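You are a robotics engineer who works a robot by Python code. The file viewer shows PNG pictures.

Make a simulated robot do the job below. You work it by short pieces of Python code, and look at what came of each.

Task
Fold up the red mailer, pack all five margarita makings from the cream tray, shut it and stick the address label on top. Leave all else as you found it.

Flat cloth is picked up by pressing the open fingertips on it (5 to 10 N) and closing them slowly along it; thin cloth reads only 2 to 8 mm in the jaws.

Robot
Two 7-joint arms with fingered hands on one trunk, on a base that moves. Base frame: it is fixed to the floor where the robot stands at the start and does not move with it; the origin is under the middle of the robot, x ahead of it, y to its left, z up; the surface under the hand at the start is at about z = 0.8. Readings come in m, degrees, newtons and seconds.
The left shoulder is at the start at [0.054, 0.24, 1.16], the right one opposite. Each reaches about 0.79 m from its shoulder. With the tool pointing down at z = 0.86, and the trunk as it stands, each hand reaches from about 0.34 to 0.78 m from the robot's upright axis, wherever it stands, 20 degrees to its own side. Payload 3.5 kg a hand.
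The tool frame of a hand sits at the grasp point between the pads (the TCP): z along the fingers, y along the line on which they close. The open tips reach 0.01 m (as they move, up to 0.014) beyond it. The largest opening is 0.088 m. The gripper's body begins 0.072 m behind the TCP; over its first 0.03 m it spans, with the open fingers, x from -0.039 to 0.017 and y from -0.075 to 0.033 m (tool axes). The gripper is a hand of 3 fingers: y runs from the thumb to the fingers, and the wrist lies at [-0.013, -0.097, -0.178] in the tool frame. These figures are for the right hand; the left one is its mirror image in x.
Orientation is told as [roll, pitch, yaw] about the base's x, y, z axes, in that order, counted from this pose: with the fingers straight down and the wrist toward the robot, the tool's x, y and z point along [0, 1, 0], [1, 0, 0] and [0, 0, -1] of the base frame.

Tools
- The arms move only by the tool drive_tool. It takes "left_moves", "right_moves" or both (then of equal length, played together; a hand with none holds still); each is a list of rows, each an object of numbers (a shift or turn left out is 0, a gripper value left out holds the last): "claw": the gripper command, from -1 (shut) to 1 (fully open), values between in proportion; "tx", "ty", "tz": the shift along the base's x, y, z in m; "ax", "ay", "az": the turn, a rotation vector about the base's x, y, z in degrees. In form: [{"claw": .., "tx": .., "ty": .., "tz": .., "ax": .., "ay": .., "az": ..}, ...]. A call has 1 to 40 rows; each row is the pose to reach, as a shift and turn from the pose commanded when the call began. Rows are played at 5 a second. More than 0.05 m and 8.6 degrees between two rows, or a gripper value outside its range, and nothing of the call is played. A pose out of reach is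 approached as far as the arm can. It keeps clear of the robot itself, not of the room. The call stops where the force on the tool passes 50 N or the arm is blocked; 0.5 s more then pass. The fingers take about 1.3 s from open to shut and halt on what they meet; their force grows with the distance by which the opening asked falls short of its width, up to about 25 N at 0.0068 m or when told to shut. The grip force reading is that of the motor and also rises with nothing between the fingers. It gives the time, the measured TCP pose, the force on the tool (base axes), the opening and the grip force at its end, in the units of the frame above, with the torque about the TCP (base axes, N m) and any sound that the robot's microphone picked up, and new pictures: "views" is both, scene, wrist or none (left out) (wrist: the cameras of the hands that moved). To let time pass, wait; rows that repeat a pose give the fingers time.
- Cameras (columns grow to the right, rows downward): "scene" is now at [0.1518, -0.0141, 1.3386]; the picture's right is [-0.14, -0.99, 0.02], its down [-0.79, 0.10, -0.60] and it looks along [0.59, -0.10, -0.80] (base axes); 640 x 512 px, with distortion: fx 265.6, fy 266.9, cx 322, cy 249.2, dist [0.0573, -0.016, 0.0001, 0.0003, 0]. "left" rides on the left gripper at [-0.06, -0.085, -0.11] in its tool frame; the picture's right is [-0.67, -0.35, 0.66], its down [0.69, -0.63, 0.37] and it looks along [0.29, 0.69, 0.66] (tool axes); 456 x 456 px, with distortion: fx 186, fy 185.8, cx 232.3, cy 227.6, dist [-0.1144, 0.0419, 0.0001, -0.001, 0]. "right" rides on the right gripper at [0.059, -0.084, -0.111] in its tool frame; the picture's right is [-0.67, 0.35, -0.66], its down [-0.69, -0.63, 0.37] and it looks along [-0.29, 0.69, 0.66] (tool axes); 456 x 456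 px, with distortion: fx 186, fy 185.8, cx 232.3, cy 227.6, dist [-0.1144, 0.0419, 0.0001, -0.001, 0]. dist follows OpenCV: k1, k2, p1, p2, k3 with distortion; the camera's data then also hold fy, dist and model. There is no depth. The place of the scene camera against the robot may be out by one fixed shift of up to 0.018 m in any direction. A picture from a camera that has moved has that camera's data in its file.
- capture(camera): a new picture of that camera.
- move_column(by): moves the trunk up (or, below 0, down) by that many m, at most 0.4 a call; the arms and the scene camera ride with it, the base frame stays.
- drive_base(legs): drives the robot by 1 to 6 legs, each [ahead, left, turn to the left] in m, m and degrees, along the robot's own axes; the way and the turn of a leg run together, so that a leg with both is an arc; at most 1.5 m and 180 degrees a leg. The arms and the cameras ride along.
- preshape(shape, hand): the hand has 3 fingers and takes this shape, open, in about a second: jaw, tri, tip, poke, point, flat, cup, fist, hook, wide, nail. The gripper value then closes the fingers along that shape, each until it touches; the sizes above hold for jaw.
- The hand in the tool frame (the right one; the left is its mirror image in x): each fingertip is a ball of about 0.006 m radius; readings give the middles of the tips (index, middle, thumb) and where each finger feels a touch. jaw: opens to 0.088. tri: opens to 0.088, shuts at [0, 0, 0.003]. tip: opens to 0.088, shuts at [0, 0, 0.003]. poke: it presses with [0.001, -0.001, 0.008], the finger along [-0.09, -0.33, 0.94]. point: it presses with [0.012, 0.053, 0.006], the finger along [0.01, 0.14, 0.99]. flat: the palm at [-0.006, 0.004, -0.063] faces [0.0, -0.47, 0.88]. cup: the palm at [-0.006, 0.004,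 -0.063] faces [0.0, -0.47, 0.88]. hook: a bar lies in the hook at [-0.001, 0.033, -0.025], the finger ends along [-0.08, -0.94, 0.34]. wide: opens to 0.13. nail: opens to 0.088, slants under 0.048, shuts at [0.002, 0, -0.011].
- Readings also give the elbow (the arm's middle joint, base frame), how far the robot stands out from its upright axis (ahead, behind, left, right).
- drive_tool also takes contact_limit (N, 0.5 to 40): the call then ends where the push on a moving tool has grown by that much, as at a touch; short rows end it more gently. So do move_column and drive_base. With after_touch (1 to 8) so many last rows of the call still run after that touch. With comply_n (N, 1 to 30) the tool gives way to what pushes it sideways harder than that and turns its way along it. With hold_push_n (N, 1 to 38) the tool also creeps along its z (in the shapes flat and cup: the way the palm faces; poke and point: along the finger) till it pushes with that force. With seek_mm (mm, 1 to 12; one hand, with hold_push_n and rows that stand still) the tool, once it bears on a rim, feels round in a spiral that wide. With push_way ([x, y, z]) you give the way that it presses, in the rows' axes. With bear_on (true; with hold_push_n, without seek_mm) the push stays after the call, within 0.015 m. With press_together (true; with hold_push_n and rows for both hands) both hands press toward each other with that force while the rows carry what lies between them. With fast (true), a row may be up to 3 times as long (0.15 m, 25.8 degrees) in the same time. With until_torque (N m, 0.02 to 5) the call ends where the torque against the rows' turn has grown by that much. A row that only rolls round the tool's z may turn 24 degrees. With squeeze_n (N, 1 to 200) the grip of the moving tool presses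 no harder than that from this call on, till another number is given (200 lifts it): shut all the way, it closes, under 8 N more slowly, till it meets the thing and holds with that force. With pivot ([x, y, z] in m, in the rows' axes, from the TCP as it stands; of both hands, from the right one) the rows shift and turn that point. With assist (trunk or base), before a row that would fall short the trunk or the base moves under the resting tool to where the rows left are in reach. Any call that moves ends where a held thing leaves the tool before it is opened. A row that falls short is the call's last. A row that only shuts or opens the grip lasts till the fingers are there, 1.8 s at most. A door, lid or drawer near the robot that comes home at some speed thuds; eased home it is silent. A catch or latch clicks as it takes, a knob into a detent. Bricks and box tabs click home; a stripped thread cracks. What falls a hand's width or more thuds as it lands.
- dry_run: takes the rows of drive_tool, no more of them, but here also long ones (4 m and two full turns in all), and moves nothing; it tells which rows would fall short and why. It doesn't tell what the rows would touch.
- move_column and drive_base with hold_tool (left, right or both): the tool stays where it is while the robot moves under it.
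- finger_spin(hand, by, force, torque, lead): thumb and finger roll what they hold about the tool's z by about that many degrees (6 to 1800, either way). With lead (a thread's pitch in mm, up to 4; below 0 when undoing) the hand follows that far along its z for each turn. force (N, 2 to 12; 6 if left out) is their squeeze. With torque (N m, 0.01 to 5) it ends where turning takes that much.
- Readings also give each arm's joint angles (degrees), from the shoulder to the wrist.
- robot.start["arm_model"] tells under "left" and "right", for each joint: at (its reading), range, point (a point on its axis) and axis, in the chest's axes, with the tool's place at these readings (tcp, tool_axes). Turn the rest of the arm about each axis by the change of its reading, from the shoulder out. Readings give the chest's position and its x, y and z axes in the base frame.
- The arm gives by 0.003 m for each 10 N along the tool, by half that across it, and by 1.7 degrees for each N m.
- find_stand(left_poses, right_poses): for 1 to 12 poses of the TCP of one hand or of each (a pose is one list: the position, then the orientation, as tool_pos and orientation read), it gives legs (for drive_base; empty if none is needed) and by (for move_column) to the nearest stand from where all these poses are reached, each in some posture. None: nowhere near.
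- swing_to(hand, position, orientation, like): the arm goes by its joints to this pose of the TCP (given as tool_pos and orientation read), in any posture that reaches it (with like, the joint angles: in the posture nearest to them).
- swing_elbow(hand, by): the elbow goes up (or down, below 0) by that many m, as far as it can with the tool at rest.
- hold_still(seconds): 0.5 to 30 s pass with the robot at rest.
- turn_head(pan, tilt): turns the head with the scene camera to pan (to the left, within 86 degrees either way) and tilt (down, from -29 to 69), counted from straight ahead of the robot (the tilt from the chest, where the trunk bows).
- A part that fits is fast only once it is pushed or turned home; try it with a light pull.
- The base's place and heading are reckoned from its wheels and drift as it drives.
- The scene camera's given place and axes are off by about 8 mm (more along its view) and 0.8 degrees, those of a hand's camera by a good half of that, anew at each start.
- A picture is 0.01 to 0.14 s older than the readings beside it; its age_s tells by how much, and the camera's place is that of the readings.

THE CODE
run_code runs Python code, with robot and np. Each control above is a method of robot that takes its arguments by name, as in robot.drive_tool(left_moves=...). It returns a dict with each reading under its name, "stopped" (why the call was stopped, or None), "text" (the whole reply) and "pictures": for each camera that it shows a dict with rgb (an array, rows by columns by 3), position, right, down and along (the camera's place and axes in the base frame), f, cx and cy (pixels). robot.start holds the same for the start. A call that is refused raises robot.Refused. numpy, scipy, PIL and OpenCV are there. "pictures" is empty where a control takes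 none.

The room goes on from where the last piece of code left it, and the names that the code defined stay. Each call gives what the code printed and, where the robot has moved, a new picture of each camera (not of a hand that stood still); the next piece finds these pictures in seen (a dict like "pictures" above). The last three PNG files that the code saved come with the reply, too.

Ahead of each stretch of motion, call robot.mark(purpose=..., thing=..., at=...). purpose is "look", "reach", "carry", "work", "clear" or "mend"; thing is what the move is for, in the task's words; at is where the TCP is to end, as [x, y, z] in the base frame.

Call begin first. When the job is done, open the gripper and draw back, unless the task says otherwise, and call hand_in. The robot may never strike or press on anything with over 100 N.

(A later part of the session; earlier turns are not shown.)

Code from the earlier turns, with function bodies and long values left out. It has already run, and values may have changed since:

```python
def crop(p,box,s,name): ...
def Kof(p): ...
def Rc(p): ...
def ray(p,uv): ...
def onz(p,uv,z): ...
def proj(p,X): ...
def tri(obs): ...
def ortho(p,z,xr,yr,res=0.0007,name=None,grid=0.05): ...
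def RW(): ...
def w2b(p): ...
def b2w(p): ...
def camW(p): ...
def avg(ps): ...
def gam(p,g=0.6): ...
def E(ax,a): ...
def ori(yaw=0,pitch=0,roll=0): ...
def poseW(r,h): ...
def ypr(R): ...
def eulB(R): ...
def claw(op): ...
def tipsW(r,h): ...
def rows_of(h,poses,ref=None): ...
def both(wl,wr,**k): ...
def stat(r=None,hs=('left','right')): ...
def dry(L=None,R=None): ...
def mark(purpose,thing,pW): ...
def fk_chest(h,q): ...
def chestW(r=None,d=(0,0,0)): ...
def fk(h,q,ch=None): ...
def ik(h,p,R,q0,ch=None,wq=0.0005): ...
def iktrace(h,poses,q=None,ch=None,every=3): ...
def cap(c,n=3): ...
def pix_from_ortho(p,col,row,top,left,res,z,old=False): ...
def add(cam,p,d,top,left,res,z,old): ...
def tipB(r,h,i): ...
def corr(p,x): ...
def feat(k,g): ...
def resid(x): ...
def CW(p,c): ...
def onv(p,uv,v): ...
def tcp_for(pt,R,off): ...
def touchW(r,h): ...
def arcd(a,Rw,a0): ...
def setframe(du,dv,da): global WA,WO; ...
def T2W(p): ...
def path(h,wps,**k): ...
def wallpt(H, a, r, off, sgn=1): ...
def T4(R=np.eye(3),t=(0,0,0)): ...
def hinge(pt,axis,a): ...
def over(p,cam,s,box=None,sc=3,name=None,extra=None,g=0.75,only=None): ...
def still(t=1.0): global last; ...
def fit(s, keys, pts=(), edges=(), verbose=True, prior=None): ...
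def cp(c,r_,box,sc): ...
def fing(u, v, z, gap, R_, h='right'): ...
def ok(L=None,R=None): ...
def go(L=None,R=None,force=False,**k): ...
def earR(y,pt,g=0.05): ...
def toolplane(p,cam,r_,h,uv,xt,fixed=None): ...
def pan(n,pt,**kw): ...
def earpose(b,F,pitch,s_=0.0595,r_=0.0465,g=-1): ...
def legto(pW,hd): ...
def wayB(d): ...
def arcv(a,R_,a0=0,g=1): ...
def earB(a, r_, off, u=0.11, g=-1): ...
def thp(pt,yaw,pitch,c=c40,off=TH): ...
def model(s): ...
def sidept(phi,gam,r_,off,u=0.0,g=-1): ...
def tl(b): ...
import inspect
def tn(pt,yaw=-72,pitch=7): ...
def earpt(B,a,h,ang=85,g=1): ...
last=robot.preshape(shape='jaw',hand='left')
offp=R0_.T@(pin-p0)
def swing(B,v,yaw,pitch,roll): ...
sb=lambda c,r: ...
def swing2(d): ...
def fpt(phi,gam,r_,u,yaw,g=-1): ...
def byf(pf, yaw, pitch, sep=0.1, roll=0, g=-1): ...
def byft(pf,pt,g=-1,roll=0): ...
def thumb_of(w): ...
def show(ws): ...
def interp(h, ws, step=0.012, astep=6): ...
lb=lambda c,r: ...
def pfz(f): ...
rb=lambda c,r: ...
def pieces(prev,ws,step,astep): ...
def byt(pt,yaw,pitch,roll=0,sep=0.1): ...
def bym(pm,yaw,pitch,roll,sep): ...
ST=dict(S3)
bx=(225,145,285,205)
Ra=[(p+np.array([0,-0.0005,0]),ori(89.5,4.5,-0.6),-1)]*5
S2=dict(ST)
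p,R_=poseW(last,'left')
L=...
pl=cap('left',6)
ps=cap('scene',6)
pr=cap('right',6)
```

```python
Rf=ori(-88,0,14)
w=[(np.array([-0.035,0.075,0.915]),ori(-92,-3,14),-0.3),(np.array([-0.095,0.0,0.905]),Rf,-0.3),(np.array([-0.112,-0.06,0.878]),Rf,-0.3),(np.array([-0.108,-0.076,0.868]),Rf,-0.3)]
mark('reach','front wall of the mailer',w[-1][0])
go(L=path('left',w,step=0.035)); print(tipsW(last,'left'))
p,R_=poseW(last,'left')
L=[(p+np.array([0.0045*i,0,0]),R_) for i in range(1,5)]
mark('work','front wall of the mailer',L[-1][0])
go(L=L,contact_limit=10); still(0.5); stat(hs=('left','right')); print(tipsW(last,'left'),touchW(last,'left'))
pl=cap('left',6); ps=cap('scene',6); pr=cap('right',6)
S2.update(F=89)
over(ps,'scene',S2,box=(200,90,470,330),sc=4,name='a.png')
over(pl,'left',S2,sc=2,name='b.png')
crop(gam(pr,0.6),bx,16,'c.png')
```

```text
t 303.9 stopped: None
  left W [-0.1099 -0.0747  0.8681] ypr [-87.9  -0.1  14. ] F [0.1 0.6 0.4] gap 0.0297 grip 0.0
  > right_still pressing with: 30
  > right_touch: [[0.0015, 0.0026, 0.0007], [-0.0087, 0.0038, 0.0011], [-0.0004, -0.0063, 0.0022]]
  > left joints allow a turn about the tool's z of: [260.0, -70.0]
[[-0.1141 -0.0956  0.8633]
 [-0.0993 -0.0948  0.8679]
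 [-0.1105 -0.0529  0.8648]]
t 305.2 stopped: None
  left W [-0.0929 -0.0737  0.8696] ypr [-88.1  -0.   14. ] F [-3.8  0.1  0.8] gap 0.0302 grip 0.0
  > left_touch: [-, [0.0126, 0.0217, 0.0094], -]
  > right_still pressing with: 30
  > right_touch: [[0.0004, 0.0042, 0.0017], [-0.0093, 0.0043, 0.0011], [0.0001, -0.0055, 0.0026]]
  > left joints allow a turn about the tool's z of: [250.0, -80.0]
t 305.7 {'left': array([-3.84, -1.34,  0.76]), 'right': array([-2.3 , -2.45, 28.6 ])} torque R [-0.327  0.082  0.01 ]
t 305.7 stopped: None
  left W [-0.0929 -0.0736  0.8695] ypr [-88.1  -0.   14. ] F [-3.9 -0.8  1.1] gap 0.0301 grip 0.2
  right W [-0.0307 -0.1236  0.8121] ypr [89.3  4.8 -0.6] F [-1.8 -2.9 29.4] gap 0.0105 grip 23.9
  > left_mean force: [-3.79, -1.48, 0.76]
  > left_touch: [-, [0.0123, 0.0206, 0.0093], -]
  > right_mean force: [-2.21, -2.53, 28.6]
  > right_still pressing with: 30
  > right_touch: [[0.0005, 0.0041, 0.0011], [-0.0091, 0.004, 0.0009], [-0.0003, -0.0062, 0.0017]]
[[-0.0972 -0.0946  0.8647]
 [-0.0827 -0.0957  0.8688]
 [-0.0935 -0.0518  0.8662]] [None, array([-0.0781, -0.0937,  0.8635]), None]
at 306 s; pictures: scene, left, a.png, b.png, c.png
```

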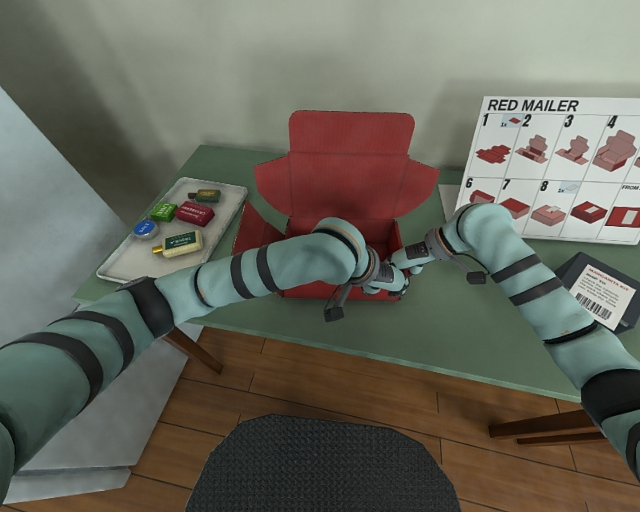

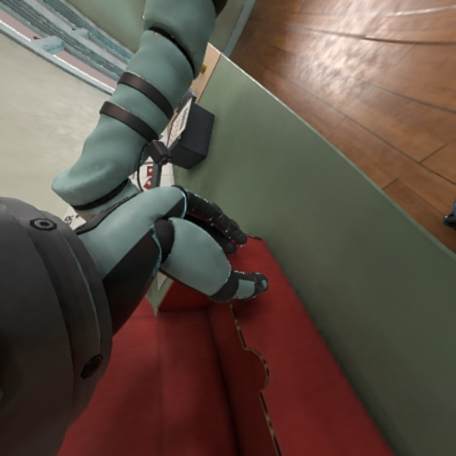

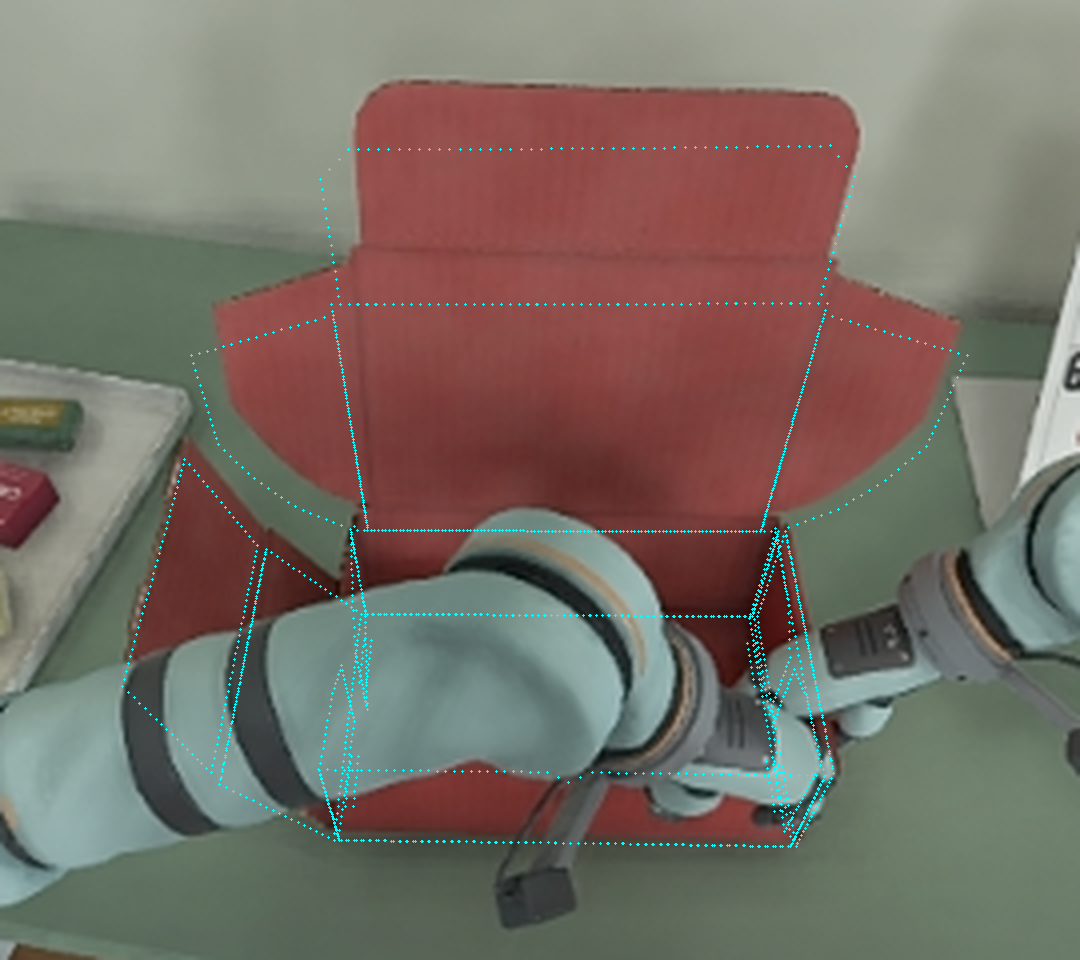

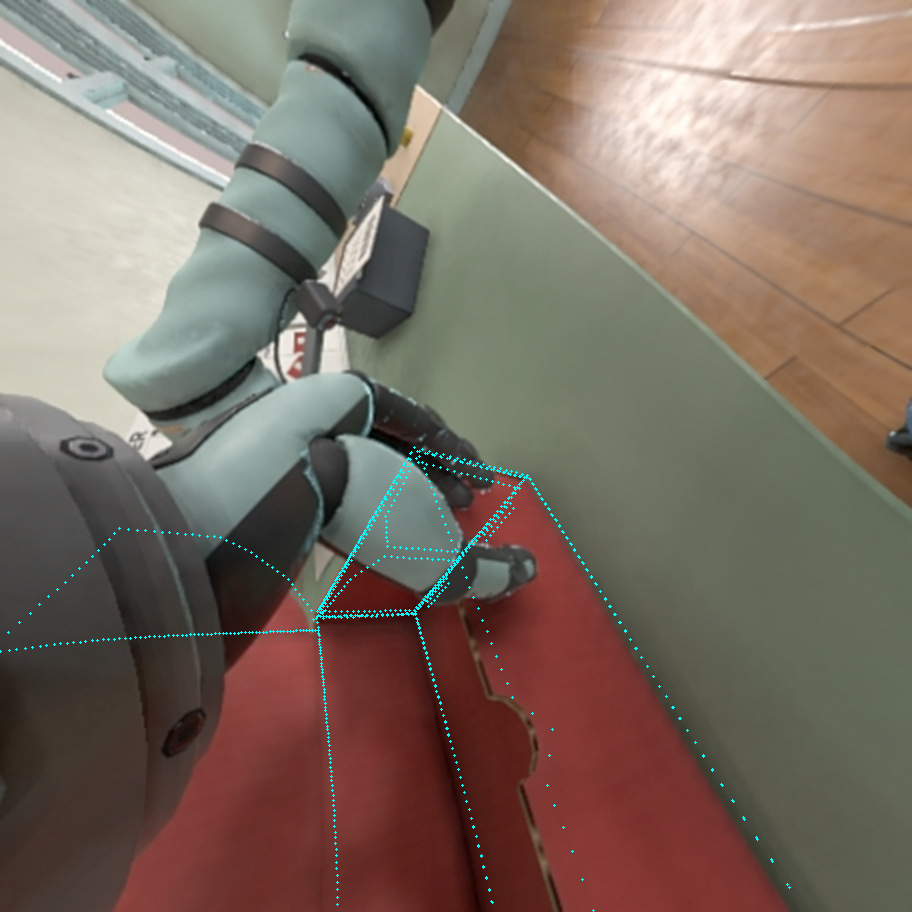

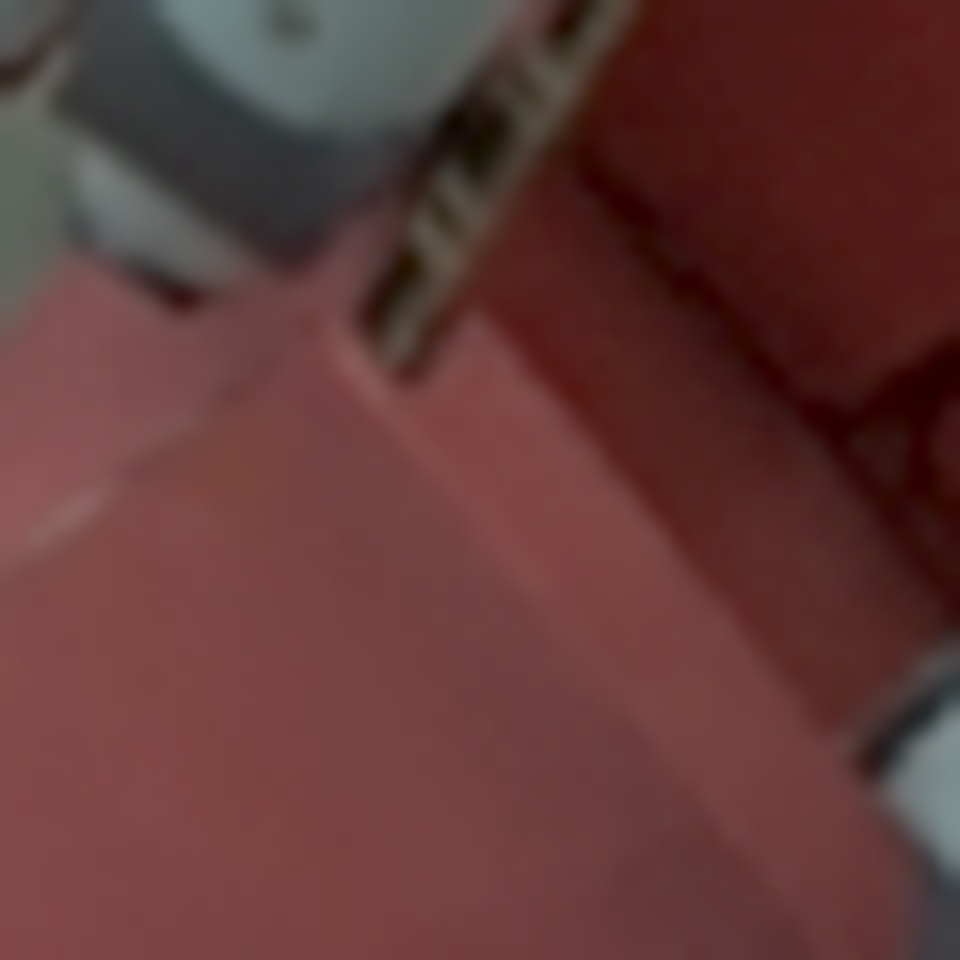

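```python
src=inspect.getsource(model).replace("B=T4(E('z',s['a']),(s['u'],s['v'],0.8015));","B=T4(E('z',s['a']),(s['u'],s['v'],0.8015))@hinge((0,-0.127,0),(1,0,0),s.get('tilt',0));")
exec(src)
S2.update(tilt=2,F=91,B=85)
pts=[(ps,'scene','lid',2,sb(350,247)),(ps,'scene','lid',1,sb(837,259)),(ps,'scene','B',2,sb(352,516)),(ps,'scene','B',1,sb(784,514)),(ps,'scene','dL',5,sb(214,306)),(ps,'scene','dR',5,sb(959,322)),(ps,'scene','IL',2,sb(187,440)),(pl,'left','F',0,(522/2,478/2)),(pl,'left','F',2,(490/2,695/2)),(pl,'left','F',4,(521/2,783/2)),(pl,'left','B',0,(413/2,612/2))]
S3=fit(S2,['B','tilt','u','v','a','F','lid'],pts=pts,edges=[(pl,'left','F',0,6,(760/2,858/2)),(pl,'left','B',0,3,(465/2,860/2))])
over(ps,'scene',S3,box=(200,90,470,330),sc=4,name='a.png')
over(pl,'left',S3,sc=2,name='b.png')
```

```text
{'B': 87.0879, 'tilt': 1.6161, 'u': 0.002, 'v': -0.0007, 'a': -0.0706, 'F': 91.1469, 'lid': -5.9232} res [ 0.4  0.5 -2.   0.2  0.5 -1.5 -0.9  1.6 -1.  -0.4  0.8 -0.1  0.4  0.3  2.   0.6  0.3 -0.  -0.7 -0.8  0.1  0.4 -1.7  2.4]
at 306 s; pictures: a.png, b.png
```

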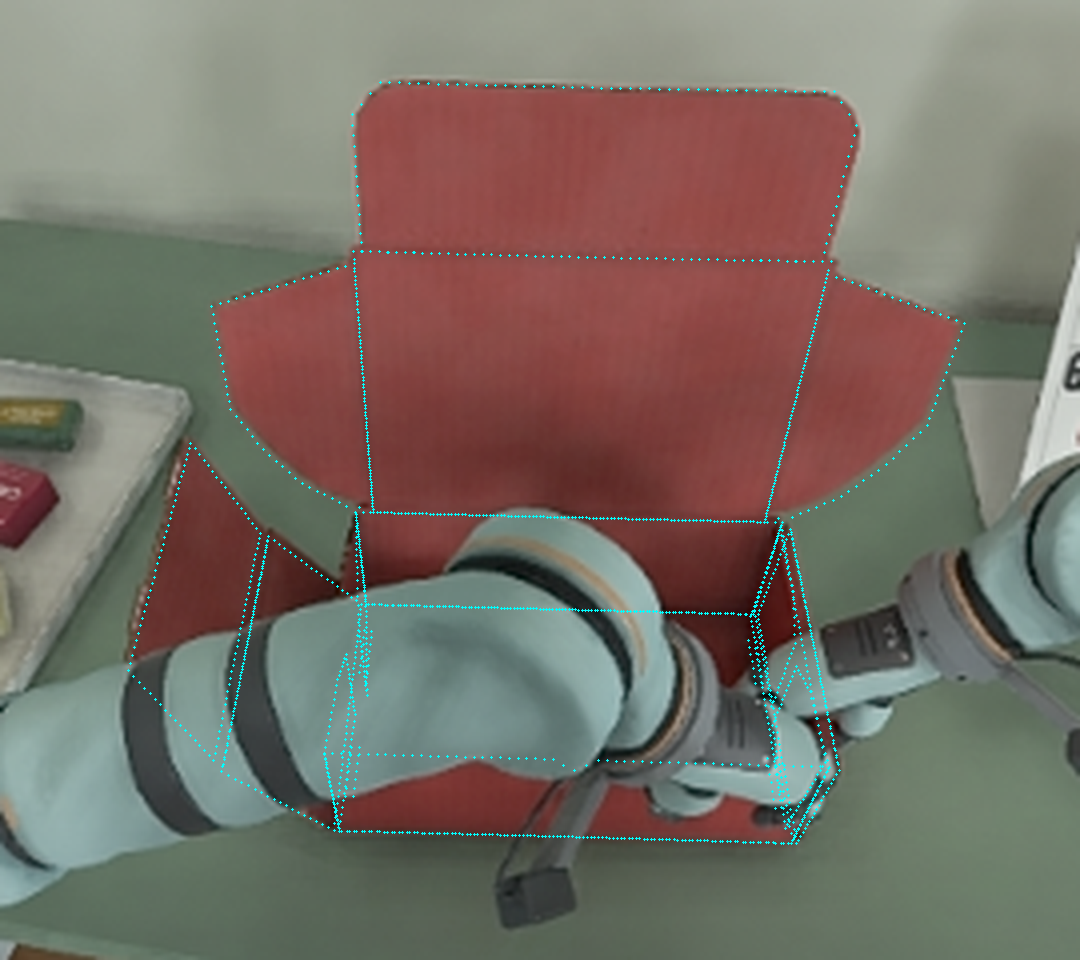

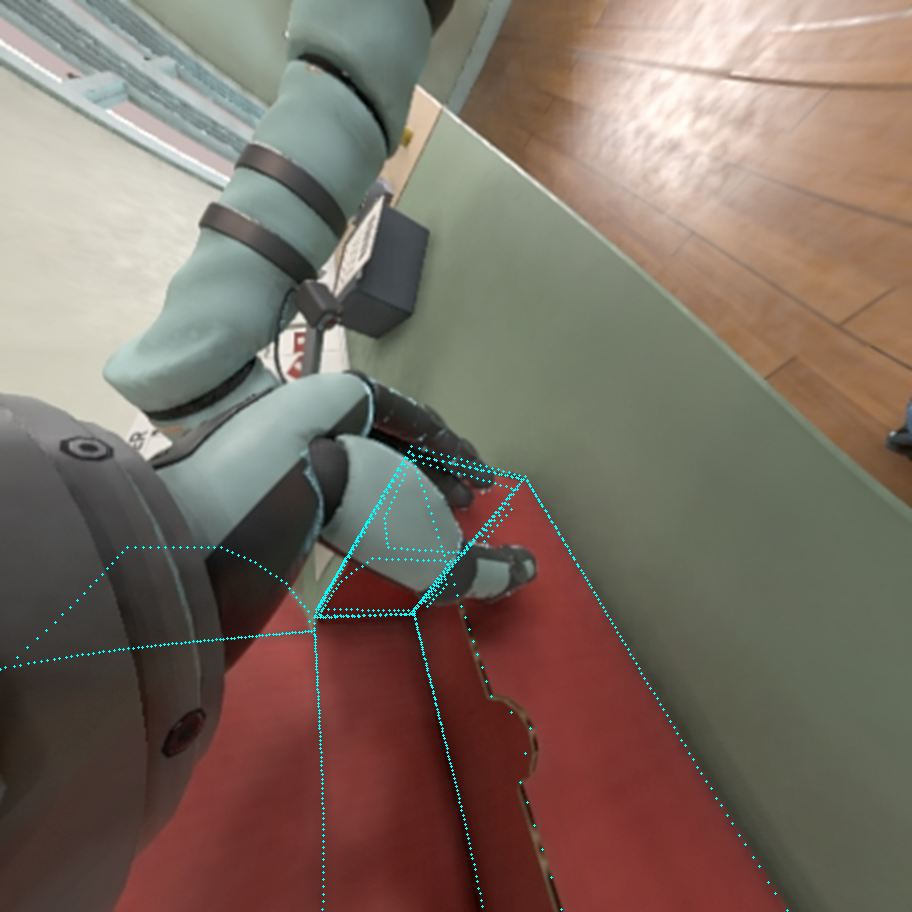

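```python
ST.update(F=91,SR=88,TR=75,IR=105)
pe=pan('BL',(0.079+0.052,0.123+0.05),B=84.5,tilt=1.6,BL=89,u=0.0015,v=-0.0007); print(pe)
Rp=ori(-90,-5,14); tp=tcp_for(pe,Rp,offp)
p,R_=poseW(last,'left')
w=[(p+np.array([-0.012,0.006,0.008]),R_,-0.3),(np.array([-0.095,-0.01,0.908]),Rf,-0.3),(np.array([-0.02,0.08,0.92]),ori(-89,-3,14),-0.2),(tp+np.array([-0.006,-0.003,0.034]),Rp,-0.2),(tp,Rp,-0.45)]
L=path('left',w,step=0.04)+[(tp,Rp,-1)]
mark('mend','back-left ear, to hold the back wall',tp)
go(L=L,squeeze_n=24); print(tipsW(last,'left'),touchW(last,'left'))
p,R_=poseW(last,'left')
if last['left_finger_force']>15:
    L=[(p+np.array([-0.0065,0.0015,-0.012])*f,R_) for f in (0.3,0.65,1,1,1)]
    mark('work','hold the mailer by its back-left ear',L[-1][0])
    go(L=L,hold_push_n=13,push_way=[0,0,-1],bear_on=True); stat(hs=('right',))
pl=cap('left',6); ps=cap('scene',6); pr=cap('right',6)
S2=dict(ST); S2.update(B=91,u=0.0015,v=-0.0007)
over(ps,'scene',S2,box=(200,90,470,330),sc=4,name='a.png')
over(pl,'left',S2,box=(100,0,400,300),sc=3,name='b.png')
crop(gam(pr,0.6),bx,16,'c.png')
```

```text
[0.0357 0.1215 0.865 ]
t 309.4 stopped: None
  left W [0.0399 0.1204 0.8614] ypr [-90.   -4.9  14.2] F [0.6 0.8 0.2] gap 0.0 grip 24.0
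  > left_touch: [[-0.0049, 0.0008, 0.0034], [0.0084, 0.0013, 0.0025], [0.0001, -0.0018, 0.0024]]
  > right_still pressing with: 30
  > right_touch: [[-0.0001, 0.0038, 0.0012], [-0.0089, 0.0043, 0.0013], [0.0002, -0.0046, 0.0012]]
  > left joints allow a turn about the tool's z of: [220.0, -140.0]
[[0.036  0.1174 0.8575]
 [0.0496 0.1161 0.8605]
 [0.0406 0.1263 0.86  ]] [array([0.036 , 0.12  , 0.8568]), array([0.0486, 0.1192, 0.8609]), array([0.0406, 0.1224, 0.8593])]
t 310.6 stopped: None
  left W [0.0335 0.122  0.847 ] ypr [-89.9  -4.6  14.2] F [3.5 1.1 9.4] gap 0.0 grip 24.7
  > left_mean force: [3.73, 1.01, 8.79]
  > left_still pressing with: 13
  > left_touch: [[-0.0049, 0.0011, 0.0042], [0.0091, 0.0003, 0.002], [0.0002, -0.0035, 0.0022]]
  > right_mean force: [-0.41, 0.02, 30.38]
  > right_still pressing with: 30
  > right_touch: [[0.0012, 0.0033, 0.0012], [-0.0087, 0.0035, 0.0009], [-0.0004, -0.0072, 0.0019]]
  > left joints allow a turn about the tool's z of: [220.0, -130.0]
  > heard: click, click
t 310.6 stopped: None
  right W [-0.0301 -0.1215  0.8124] ypr [89.3  3.7 -0.6] F [ 0.4 -0.3 30.1] gap 0.0104 grip 23.7
  > left_mean force: [3.73, 1.01, 8.79]
  > left_still pressing with: 13
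  > left_touch: [[-0.0049, 0.0011, 0.0042], [0.0091, 0.0003, 0.002], [0.0002, -0.0035, 0.0022]]
  > right_mean force: [-0.41, 0.02, 30.38]
  > right_still pressing with: 30
  > right_touch: [[0.0012, 0.0033, 0.0012], [-0.0087, 0.0035, 0.0009], [-0.0004, -0.0072, 0.0019]]
  > left joints allow a turn about the tool's z of: [220.0, -130.0]
  > heard: click, click
at 311 s; pictures: scene, left, a.png, b.png, c.png
```

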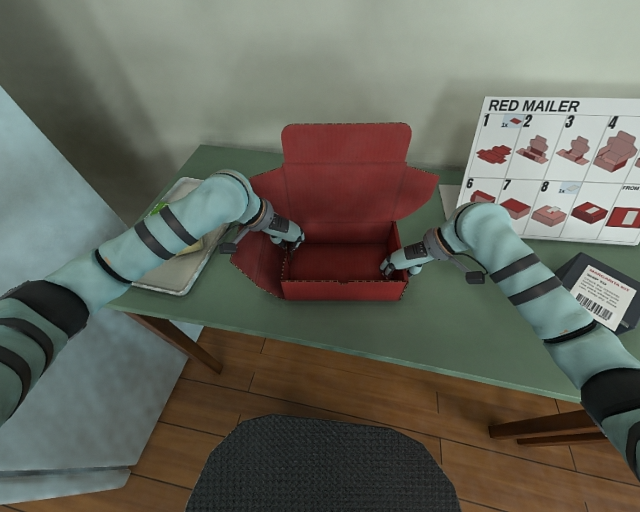

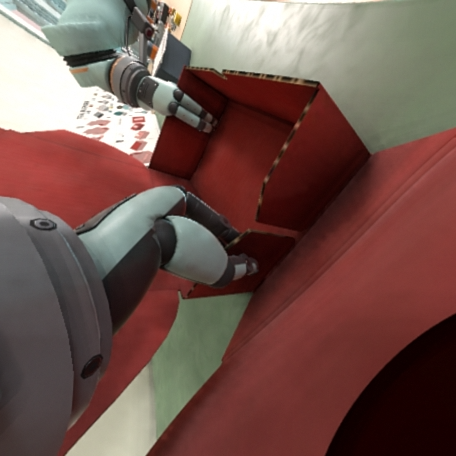

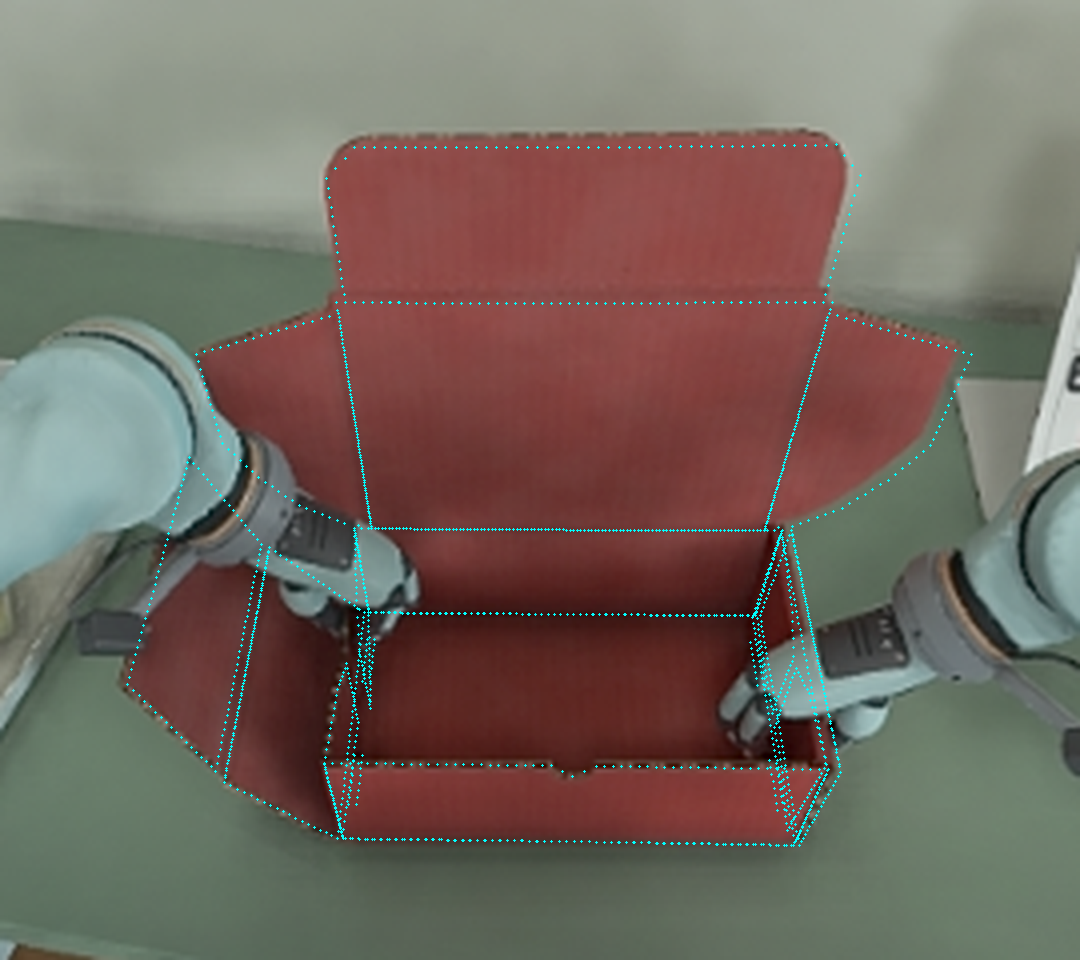

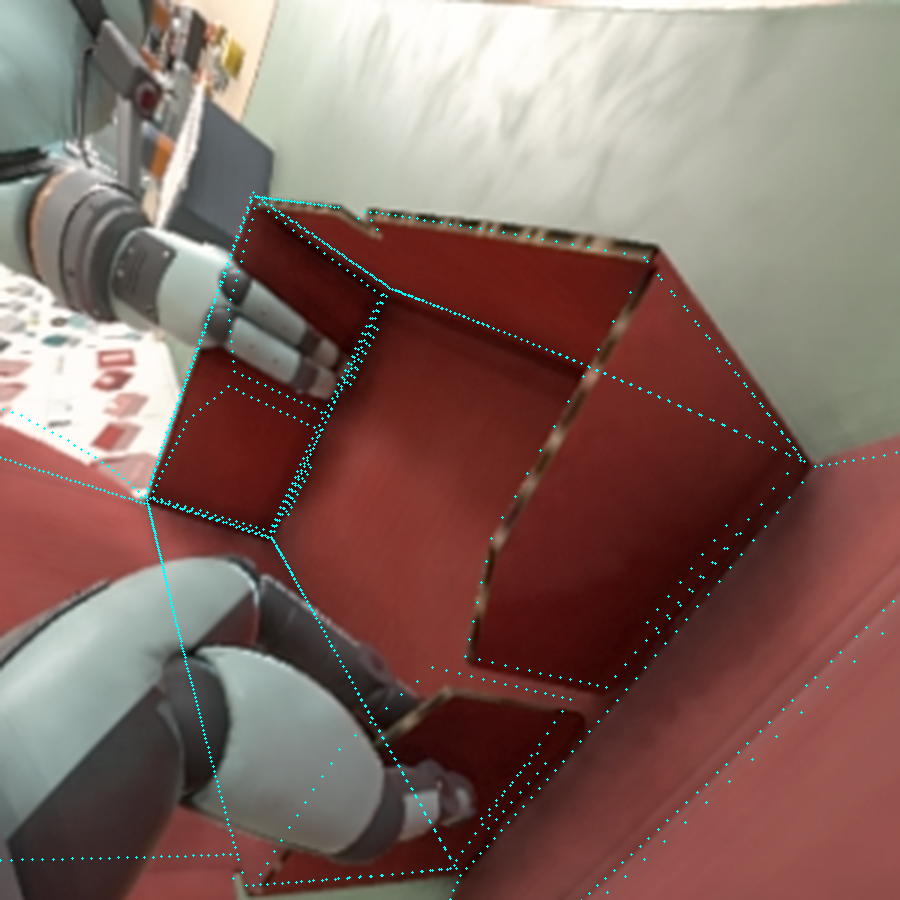

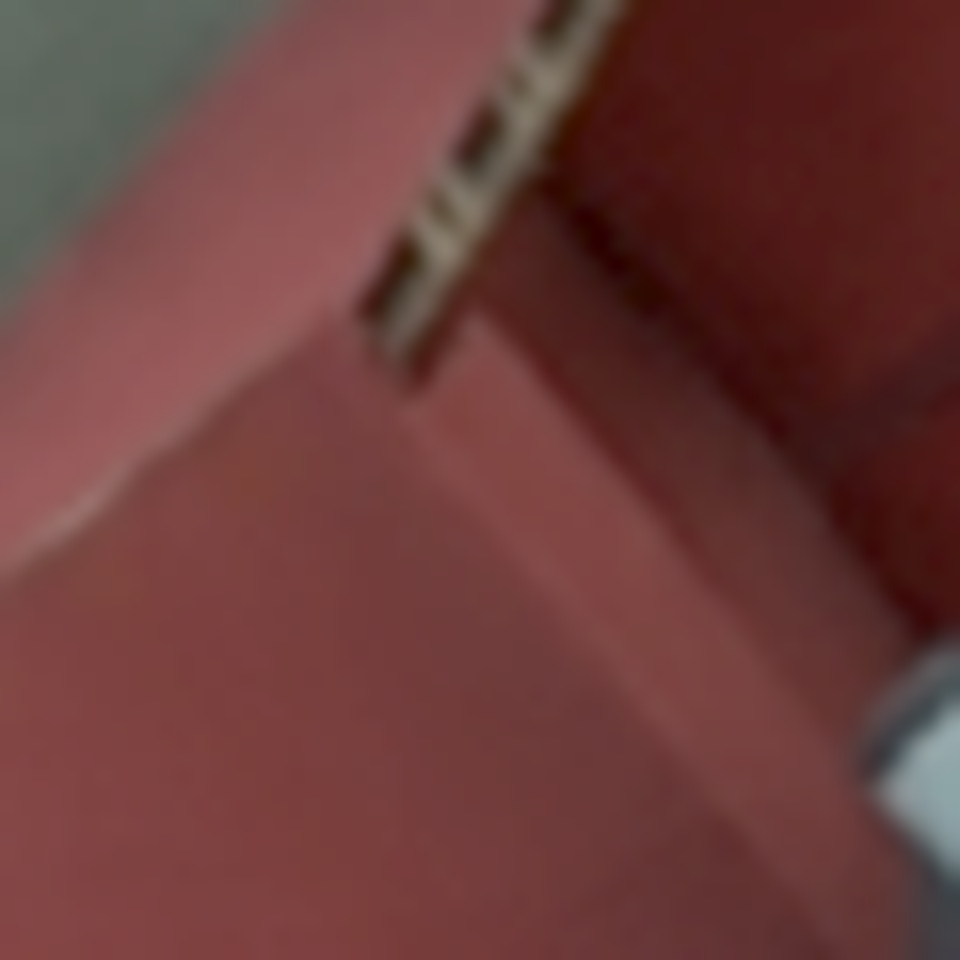

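```python
still(0.5); stat()
pts=[(pl,'left','F',5,lb(656,250)),(pl,'left','F',6,lb(805,460)),(ps,'scene','F',5,sb(325,765)),(ps,'scene','lid',2,sb(329,294)),(ps,'scene','lid',1,sb(824,292)),(pl,'left','FL',2,lb(468,660)),(pl,'left','B',3,lb(452,872)),(ps,'scene','IL',1,sb(121,683)),(ps,'scene','B',1,sb(782,526))]
S3=fit(S2,['F','u','v','a','FL','B','IL'],pts=pts)
print(model(S3)['IL'])
```

```text
t 311.1 {'left': array([ 2.69,  0.96, 10.  ]), 'right': array([-0.1 ,  0.42, 30.07])} torque R [-0.964  0.195  0.03 ]
t 311.1 stopped: None
  left W [0.0334 0.1222 0.8468] ypr [-89.9  -4.6  14.2] F [ 1.8  0.5 11.6] gap 0.0 grip 24.5
  right W [-0.0301 -0.1215  0.8124] ypr [89.3  3.7 -0.6] F [-0.1  0.8 30.2] gap 0.0104 grip 24.0
  > left_mean force: [2.65, 1.06, 10.0]
  > left_still pressing with: 13
  > left_touch: [[-0.0053, 0.0015, 0.0038], [0.0099, -0.0003, 0.0019], [0.0001, -0.003, 0.0015]]
  > right_mean force: [-0.12, 0.42, 30.07]
  > right_still pressing with: 30
  > right_touch: [[0.0009, 0.0036, 0.0008], [-0.0084, 0.0026, 0.001], [-0.0003, -0.0079, 0.0021]]
{'F': 89.8877, 'u': 0.002, 'v': 0.0005, 'a': 0.1076, 'FL': 89.5871, 'B': 89.8531, 'IL': 9.056} res [-0.9 -0.6  0.2  1.1 -1.4 -0.4  1.  -0.   0.4  0.2  0.1 -0.1  1.4 -0.5 -0.  -0.  -1.2 -0. ]
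[[-0.0743  0.1795  0.869 ]
 [-0.0714  0.2052  0.94  ]
 [ 0.0746  0.2055  0.94  ]
 [ 0.0777  0.1798  0.869 ]]
at 311 s; pictures: scene
```

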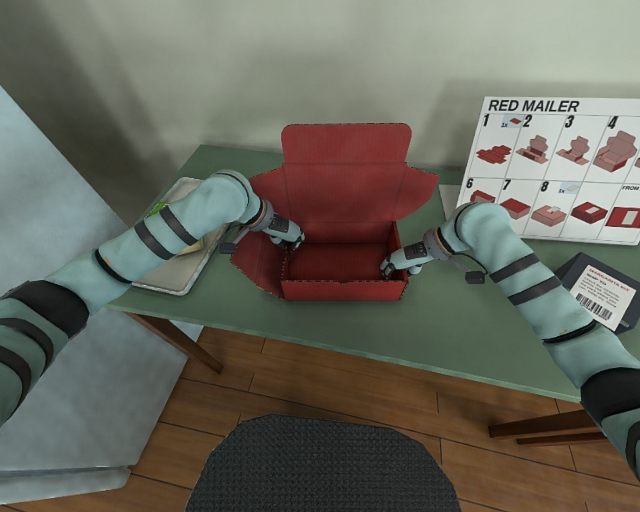

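```python
ST=dict(S3); ST.update(u=0,v=0,a=0,TR=87,IR=93,SR=89); setframe(0.002,0.0005,0.1)
p,R_=poseW(last,'right'); y0,p0_,r0=ypr(R_)
Ra=[(p,ori(y0,p0_-3.2*f,r0)) for f in (0.4,0.8,1,1,1)]
mark('work','hold the mailer by its right wall',p)
go(R=Ra,hold_push_n=28,push_way=[0,0,-1],bear_on=True); still(0.5); print(tipsW(last,'right'),touchW(last,'right'))
```

```text
frame [0.5461 0.1516 0.    ] 2.1738557832386562
t 312.3 stopped: None
  right W [-0.0325 -0.1226  0.8121] ypr [89.4  1.9 -0.5] F [-0.7 -4.  28.6] gap 0.0105 grip 23.8
  > left_mean force: [0.94, 1.09, 11.76]
  > left_still pressing with: 13
  > left_touch: [[-0.0038, 0.0003, 0.0028], [0.0095, 0.0004, 0.002], [0.0005, -0.0028, 0.002]]
  > right_mean force: [0.12, -3.64, 28.56]
  > right_still pressing with: 28
  > right_touch: [[0.0008, 0.0036, 0.0017], [-0.0084, 0.0036, 0.0013], [0.0001, -0.0058, 0.0006]]
  > right joints allow a turn about the tool's z of: [130.0, -200.0]
t 312.8 {'left': array([ 1.87,  0.6 , 12.35]), 'right': array([-0.25, -3.72, 29.51])} torque R [-0.277  0.081  0.02 ]
[[-0.0345 -0.1148  0.8117]
 [-0.0235 -0.1147  0.8118]
 [-0.0328 -0.1309  0.8107]] [array([-0.0337, -0.1182,  0.8115]), array([-0.0238, -0.1184,  0.8117]), array([-0.0333, -0.1281,  0.8102])]
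at 313 s; pictures: scene
```

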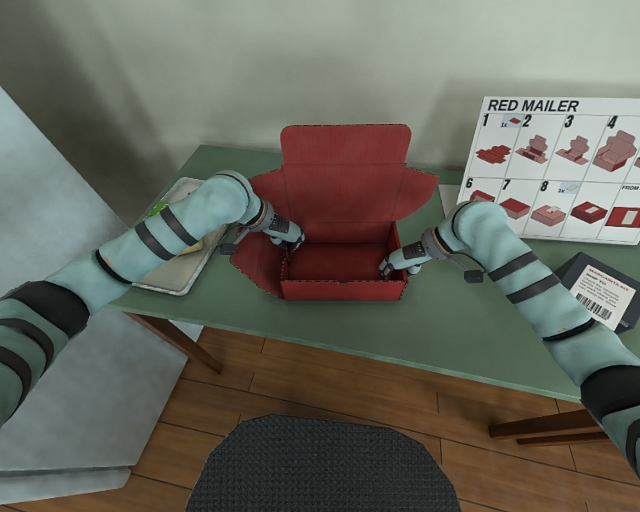

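```python
SEP=0.086; cS=claw(SEP-0.011)
def lf(pf,pitch,sep=SEP,yaw=-90,roll=0):
    R_=ori(yaw,pitch,roll); return (tcp_for(pf,R_,[0.002,sep/2,0.003]),R_,claw(sep-0.011))
def lpt(phi,gam,r_,u=-0.02): return sidept(phi,gam,r_,0.0075,u,1)
p,R_=poseW(last,'left')
w=[(p+np.array([0,0,0.012]),R_,-0.4),(p+np.array([-0.008,0.002,0.06]),ori(-90,-2,12),-0.4),(np.array([0.0,0.17,0.968]),ori(-90,12,7),0.1),lf((-0.018,0.21,0.972),32),lf((-0.02,0.228,0.945),42),lf((-0.02,0.222,0.924),44)]
L=[(p+np.array([0,0,0.003]),R_,-0.6)]+path('left',w,step=0.04)
for q in w: print(q[0].round(3),(q[0]+q[1]@np.array([0,-SEP/2,0.003])).round(3))
print(len(L))
mark('reach','left side wall of the mailer',w[-1][0])
go(L=L); stat(hs=('right',)); print(tipsW(last,'left'))
pl=cap('left',4); ps=cap('scene',4); pr=cap('right',4)
S2=dict(ST)
over(ps,'scene',S2,box=(180,90,450,330),sc=4,name='a.png')
over(pl,'left',S2,sc=2,name='b.png',extra=list(tipsW(last,'left')))
crop(gam(pr,0.6),bx,16,'c.png')
```

```text
[0.032 0.119 0.857] [0.033 0.162 0.857]
[0.024 0.121 0.905] [0.025 0.164 0.903]
[0.    0.17  0.968] [0.    0.211 0.956]
[-0.02   0.248  0.952] [-0.02   0.283  0.926]
[-0.022  0.262  0.918] [-0.022  0.292  0.887]
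[-0.022  0.255  0.896] [-0.022  0.284  0.864]
11
t 315.5 stopped: None
  left W [-0.0232  0.2569  0.89  ] ypr [-90.4  43.7  -0.2] F [-0.8 -0.4 -0.6] gap 0.076 grip 0.0
  > right_still pressing with: 28
  > right_touch: [[0.0011, 0.0036, 0.0015], [-0.009, 0.0039, 0.001], [-0.0001, -0.0058, 0.0012]]
  > left joints allow a turn about the tool's z of: [20.0, -70.0]
t 315.5 stopped: None
  right W [-0.0323 -0.1226  0.812 ] ypr [89.4  1.9 -0.6] F [-0.2 -4.9 26.6] gap 0.0105 grip 24.1
  > right_still pressing with: 28
  > right_touch: [[0.0011, 0.0036, 0.0015], [-0.009, 0.0039, 0.001], [-0.0001, -0.0058, 0.0012]]
  > left joints allow a turn about the tool's z of: [20.0, -70.0]
[[-0.0287  0.2233  0.9187]
 [-0.0134  0.2238  0.9179]
 [-0.0223  0.2867  0.8579]]
at 316 s; pictures: scene, left, a.png, b.png, c.png
```

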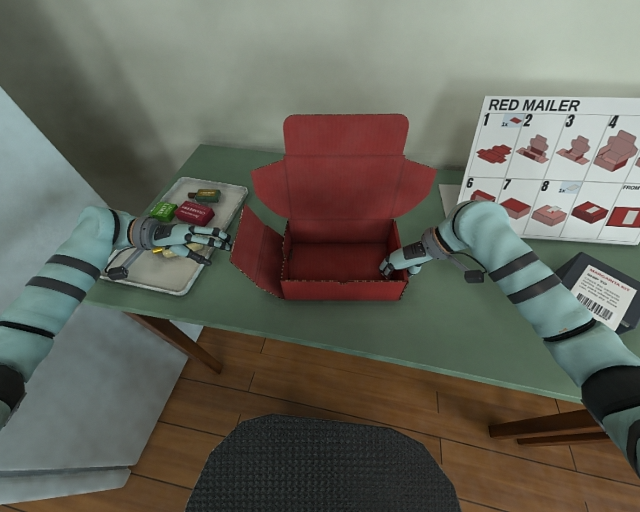

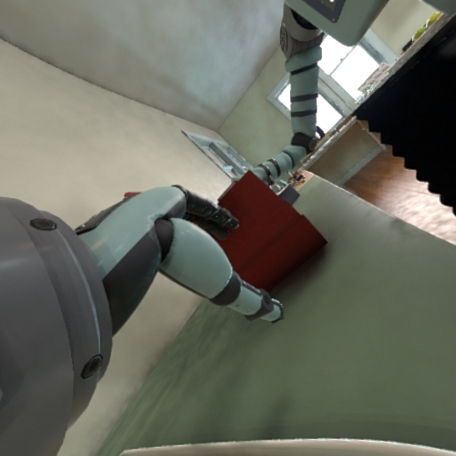

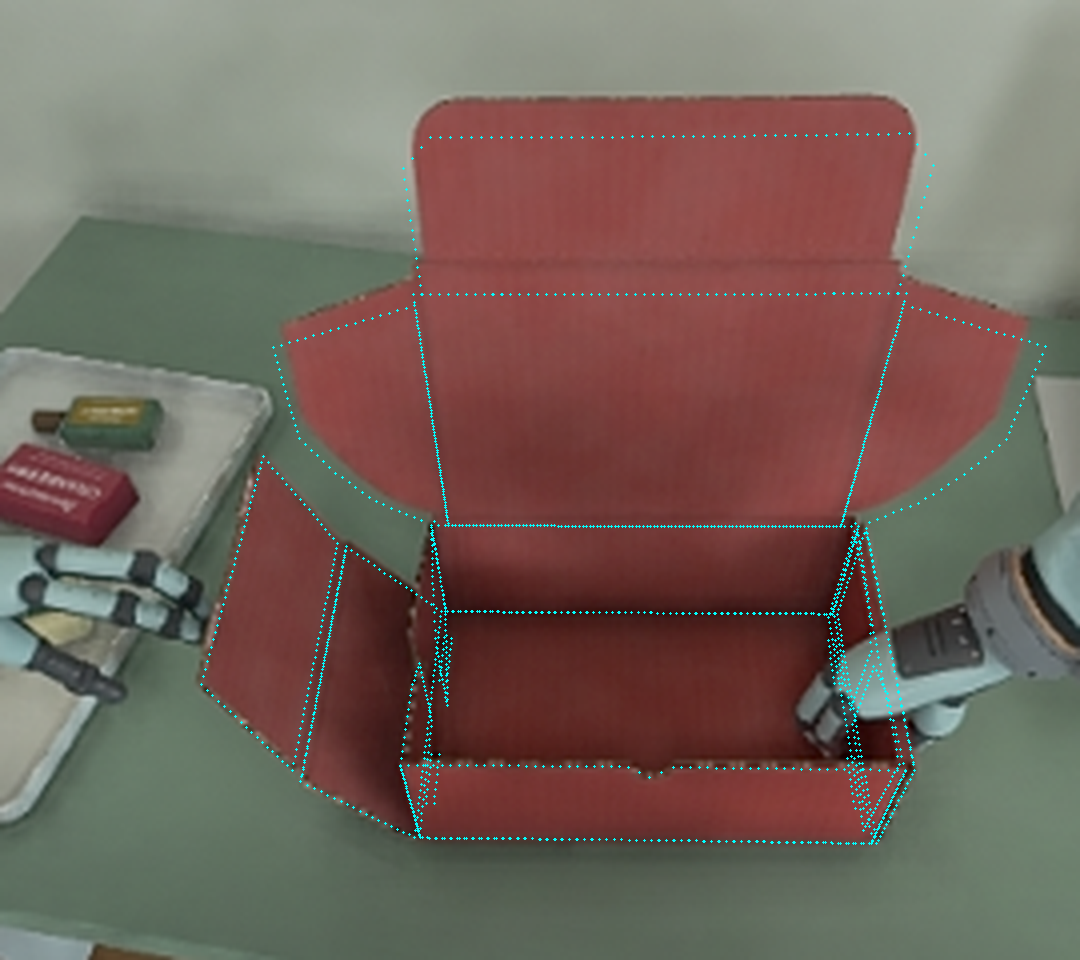

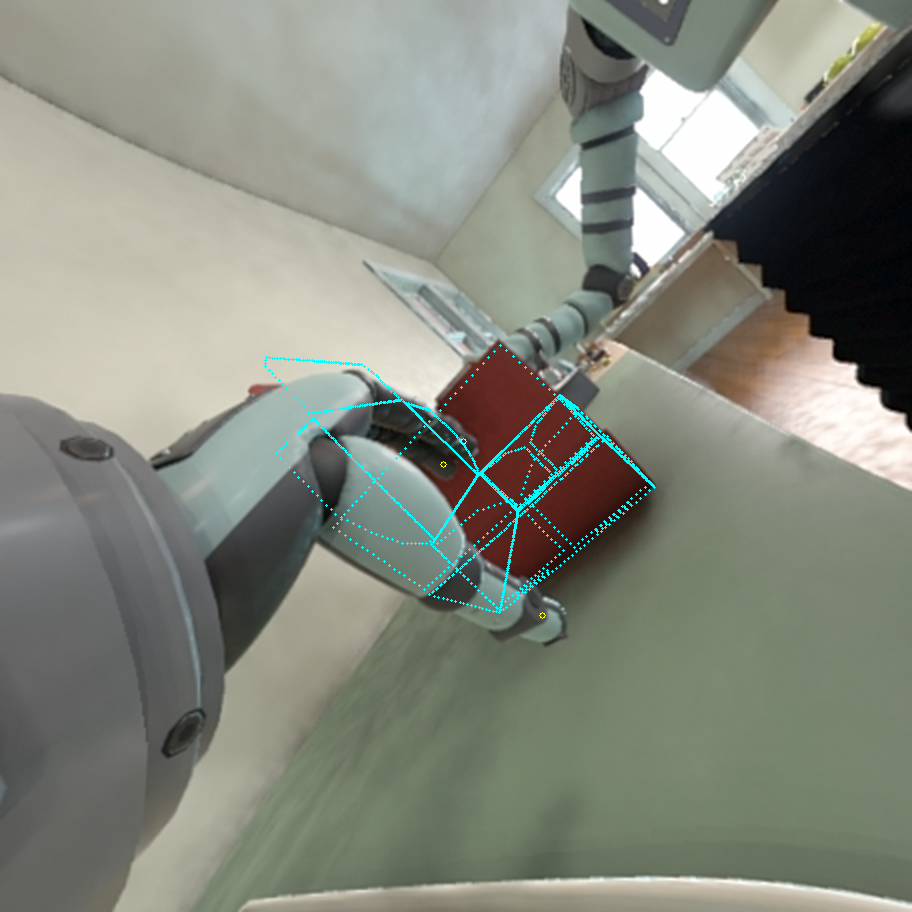

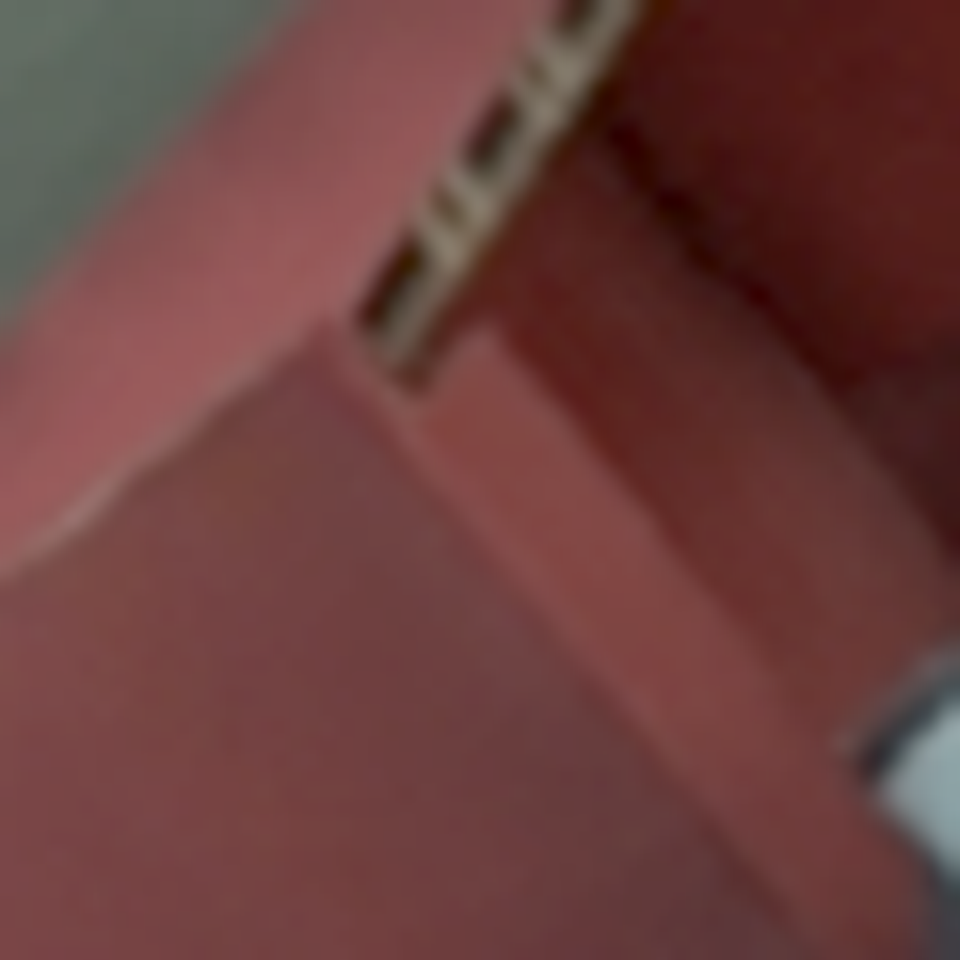

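```python
sb2=lambda c,r:(180+c/4,90+r/4)
pts=[(ps,'scene','F',5,sb2(403,764)),(ps,'scene','lid',2,sb2(413,263)),(ps,'scene','lid',1,sb2(901,260)),(ps,'scene','B',2,sb2(429,520)),(ps,'scene','B',1,sb2(856,517)),(ps,'scene','dL',5,sb2(282,326)),(ps,'scene','dR',5,sb2(1028,318)),(ps,'scene','F',0,sb2(873,842)),(ps,'scene','F',6,sb2(419,838))]
S3=fit(S2,['B','lid','tilt' if 'tilt' in S2 else 'F','u','v','a'],pts=pts)
ph=[lf(np.array([-0.02,0.212,0.922]),44)]
for a,g_,pt in ((60,27,44),(70,36,43),(80,45,42),(88,55,40),(90,70,37),(90,85,32),(90,100,27),(90,115,22),(90,128,17)):
    ph.append(lf(lpt(a,g_,0.055),pt))
for q in ph: print(q[0].round(3),(q[0]+q[1]@np.array([0,-SEP/2,0.003])).round(3))
p,R_=poseW(last,'left')
L=[(q[0],q[1]) for q in pieces((p,R_,cS),ph,0.02,7)]; print(len(L))
mark('work','left side wall of the mailer',L[-1][0])
go(L=L); still(0.5); stat(hs=('left','right')); print(tipsW(last,'left'),touchW(last,'left'))
pl=cap('left',4); ps=cap('scene',4); pr=cap('right',4)
ST.update(B=S3['B'],lid=S3['lid']); S2=dict(ST); S2.update(SL=88,TL=65,IL=65)
over(ps,'scene',S2,box=(180,90,450,330),sc=4,name='a.png')
over(pl,'left',S2,box=(116,120,356,360),sc=4,name='b.png',extra=list(tipsW(last,'left')))
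crop(gam(pr,0.6),(220,60,380,220),6,'c.png')
```

```text
{'B': 86.0576, 'lid': -3.617, 'F': 90.9889, 'u': -0.0008, 'v': -0.0011, 'a': 0.5482} res [-0.3 -0.   1.   0.6 -1.4  0.2  0.3 -0.2 -0.1  0.2 -0.8 -0.7  1.  -0.1 -0.1 -0.2  0.6  0.3]
[-0.022  0.245  0.894] [-0.022  0.274  0.862]
[-0.022  0.211  0.903] [-0.022  0.24   0.871]
[-0.022  0.179  0.911] [-0.022  0.208  0.879]
[-0.022  0.147  0.909] [-0.022  0.177  0.878]
[-0.022  0.121  0.901] [-0.022  0.152  0.871]
[-0.022  0.109  0.889] [-0.022  0.142  0.86 ]
[-0.022  0.105  0.878] [-0.022  0.14   0.852]
[-0.022  0.105  0.866] [-0.022  0.142  0.844]
[-0.022  0.108  0.854] [-0.022  0.147  0.836]
[-0.022  0.114  0.846] [-0.022  0.154  0.83 ]
14
t 318.8 stopped: None
  left W [-0.0218  0.1141  0.8472] ypr [-89.8  16.8   0.2] F [0.4 0.2 2.3] gap 0.0761 grip 0.1
  > left_touch: [[-0.005, 0.0413, 0.0053], [0.0084, 0.0411, 0.0061], -]
  > right_still pressing with: 28
  > right_touch: [[0.0011, 0.0036, 0.0014], [-0.0092, 0.0044, 0.001], [0.0, -0.0057, 0.0008]]
  > left joints allow a turn about the tool's z of: [210.0, -140.0]
t 319.4 {'left': array([-0.21, -0.67,  1.66]), 'right': array([-0.94, -2.19, 26.8 ])} torque R [-0.337  0.073  0.01 ]
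t 319.4 stopped: None
  left W [-0.0221  0.114   0.847 ] ypr [-89.8  16.8   0.2] F [-0.2 -1.7  1.3] gap 0.076 grip 0.1
  right W [-0.0323 -0.1224  0.8119] ypr [89.4  1.6 -0.6] F [-0.7 -2.8 27.5] gap 0.0105 grip 23.4
  > left_mean force: [-0.18, -0.68, 1.66]
  > left_touch: [[-0.0058, 0.0389, 0.0058], [0.01, 0.0393, 0.0071], -]
  > right_mean force: [-0.86, -2.22, 26.8]
  > right_still pressing with: 28
  > right_touch: [[0.0013, 0.0049, 0.0005], [-0.0086, 0.0046, 0.0009], [0.0002, -0.006, 0.0007]]
[[-0.0271  0.0719  0.8559]
 [-0.0126  0.0713  0.8562]
 [-0.0215  0.1551  0.8319]] [array([-0.0277,  0.0751,  0.8527]), array([-0.0119,  0.0744,  0.8516]), None]
at 319 s; pictures: scene, left, a.png, b.png, c.png
```

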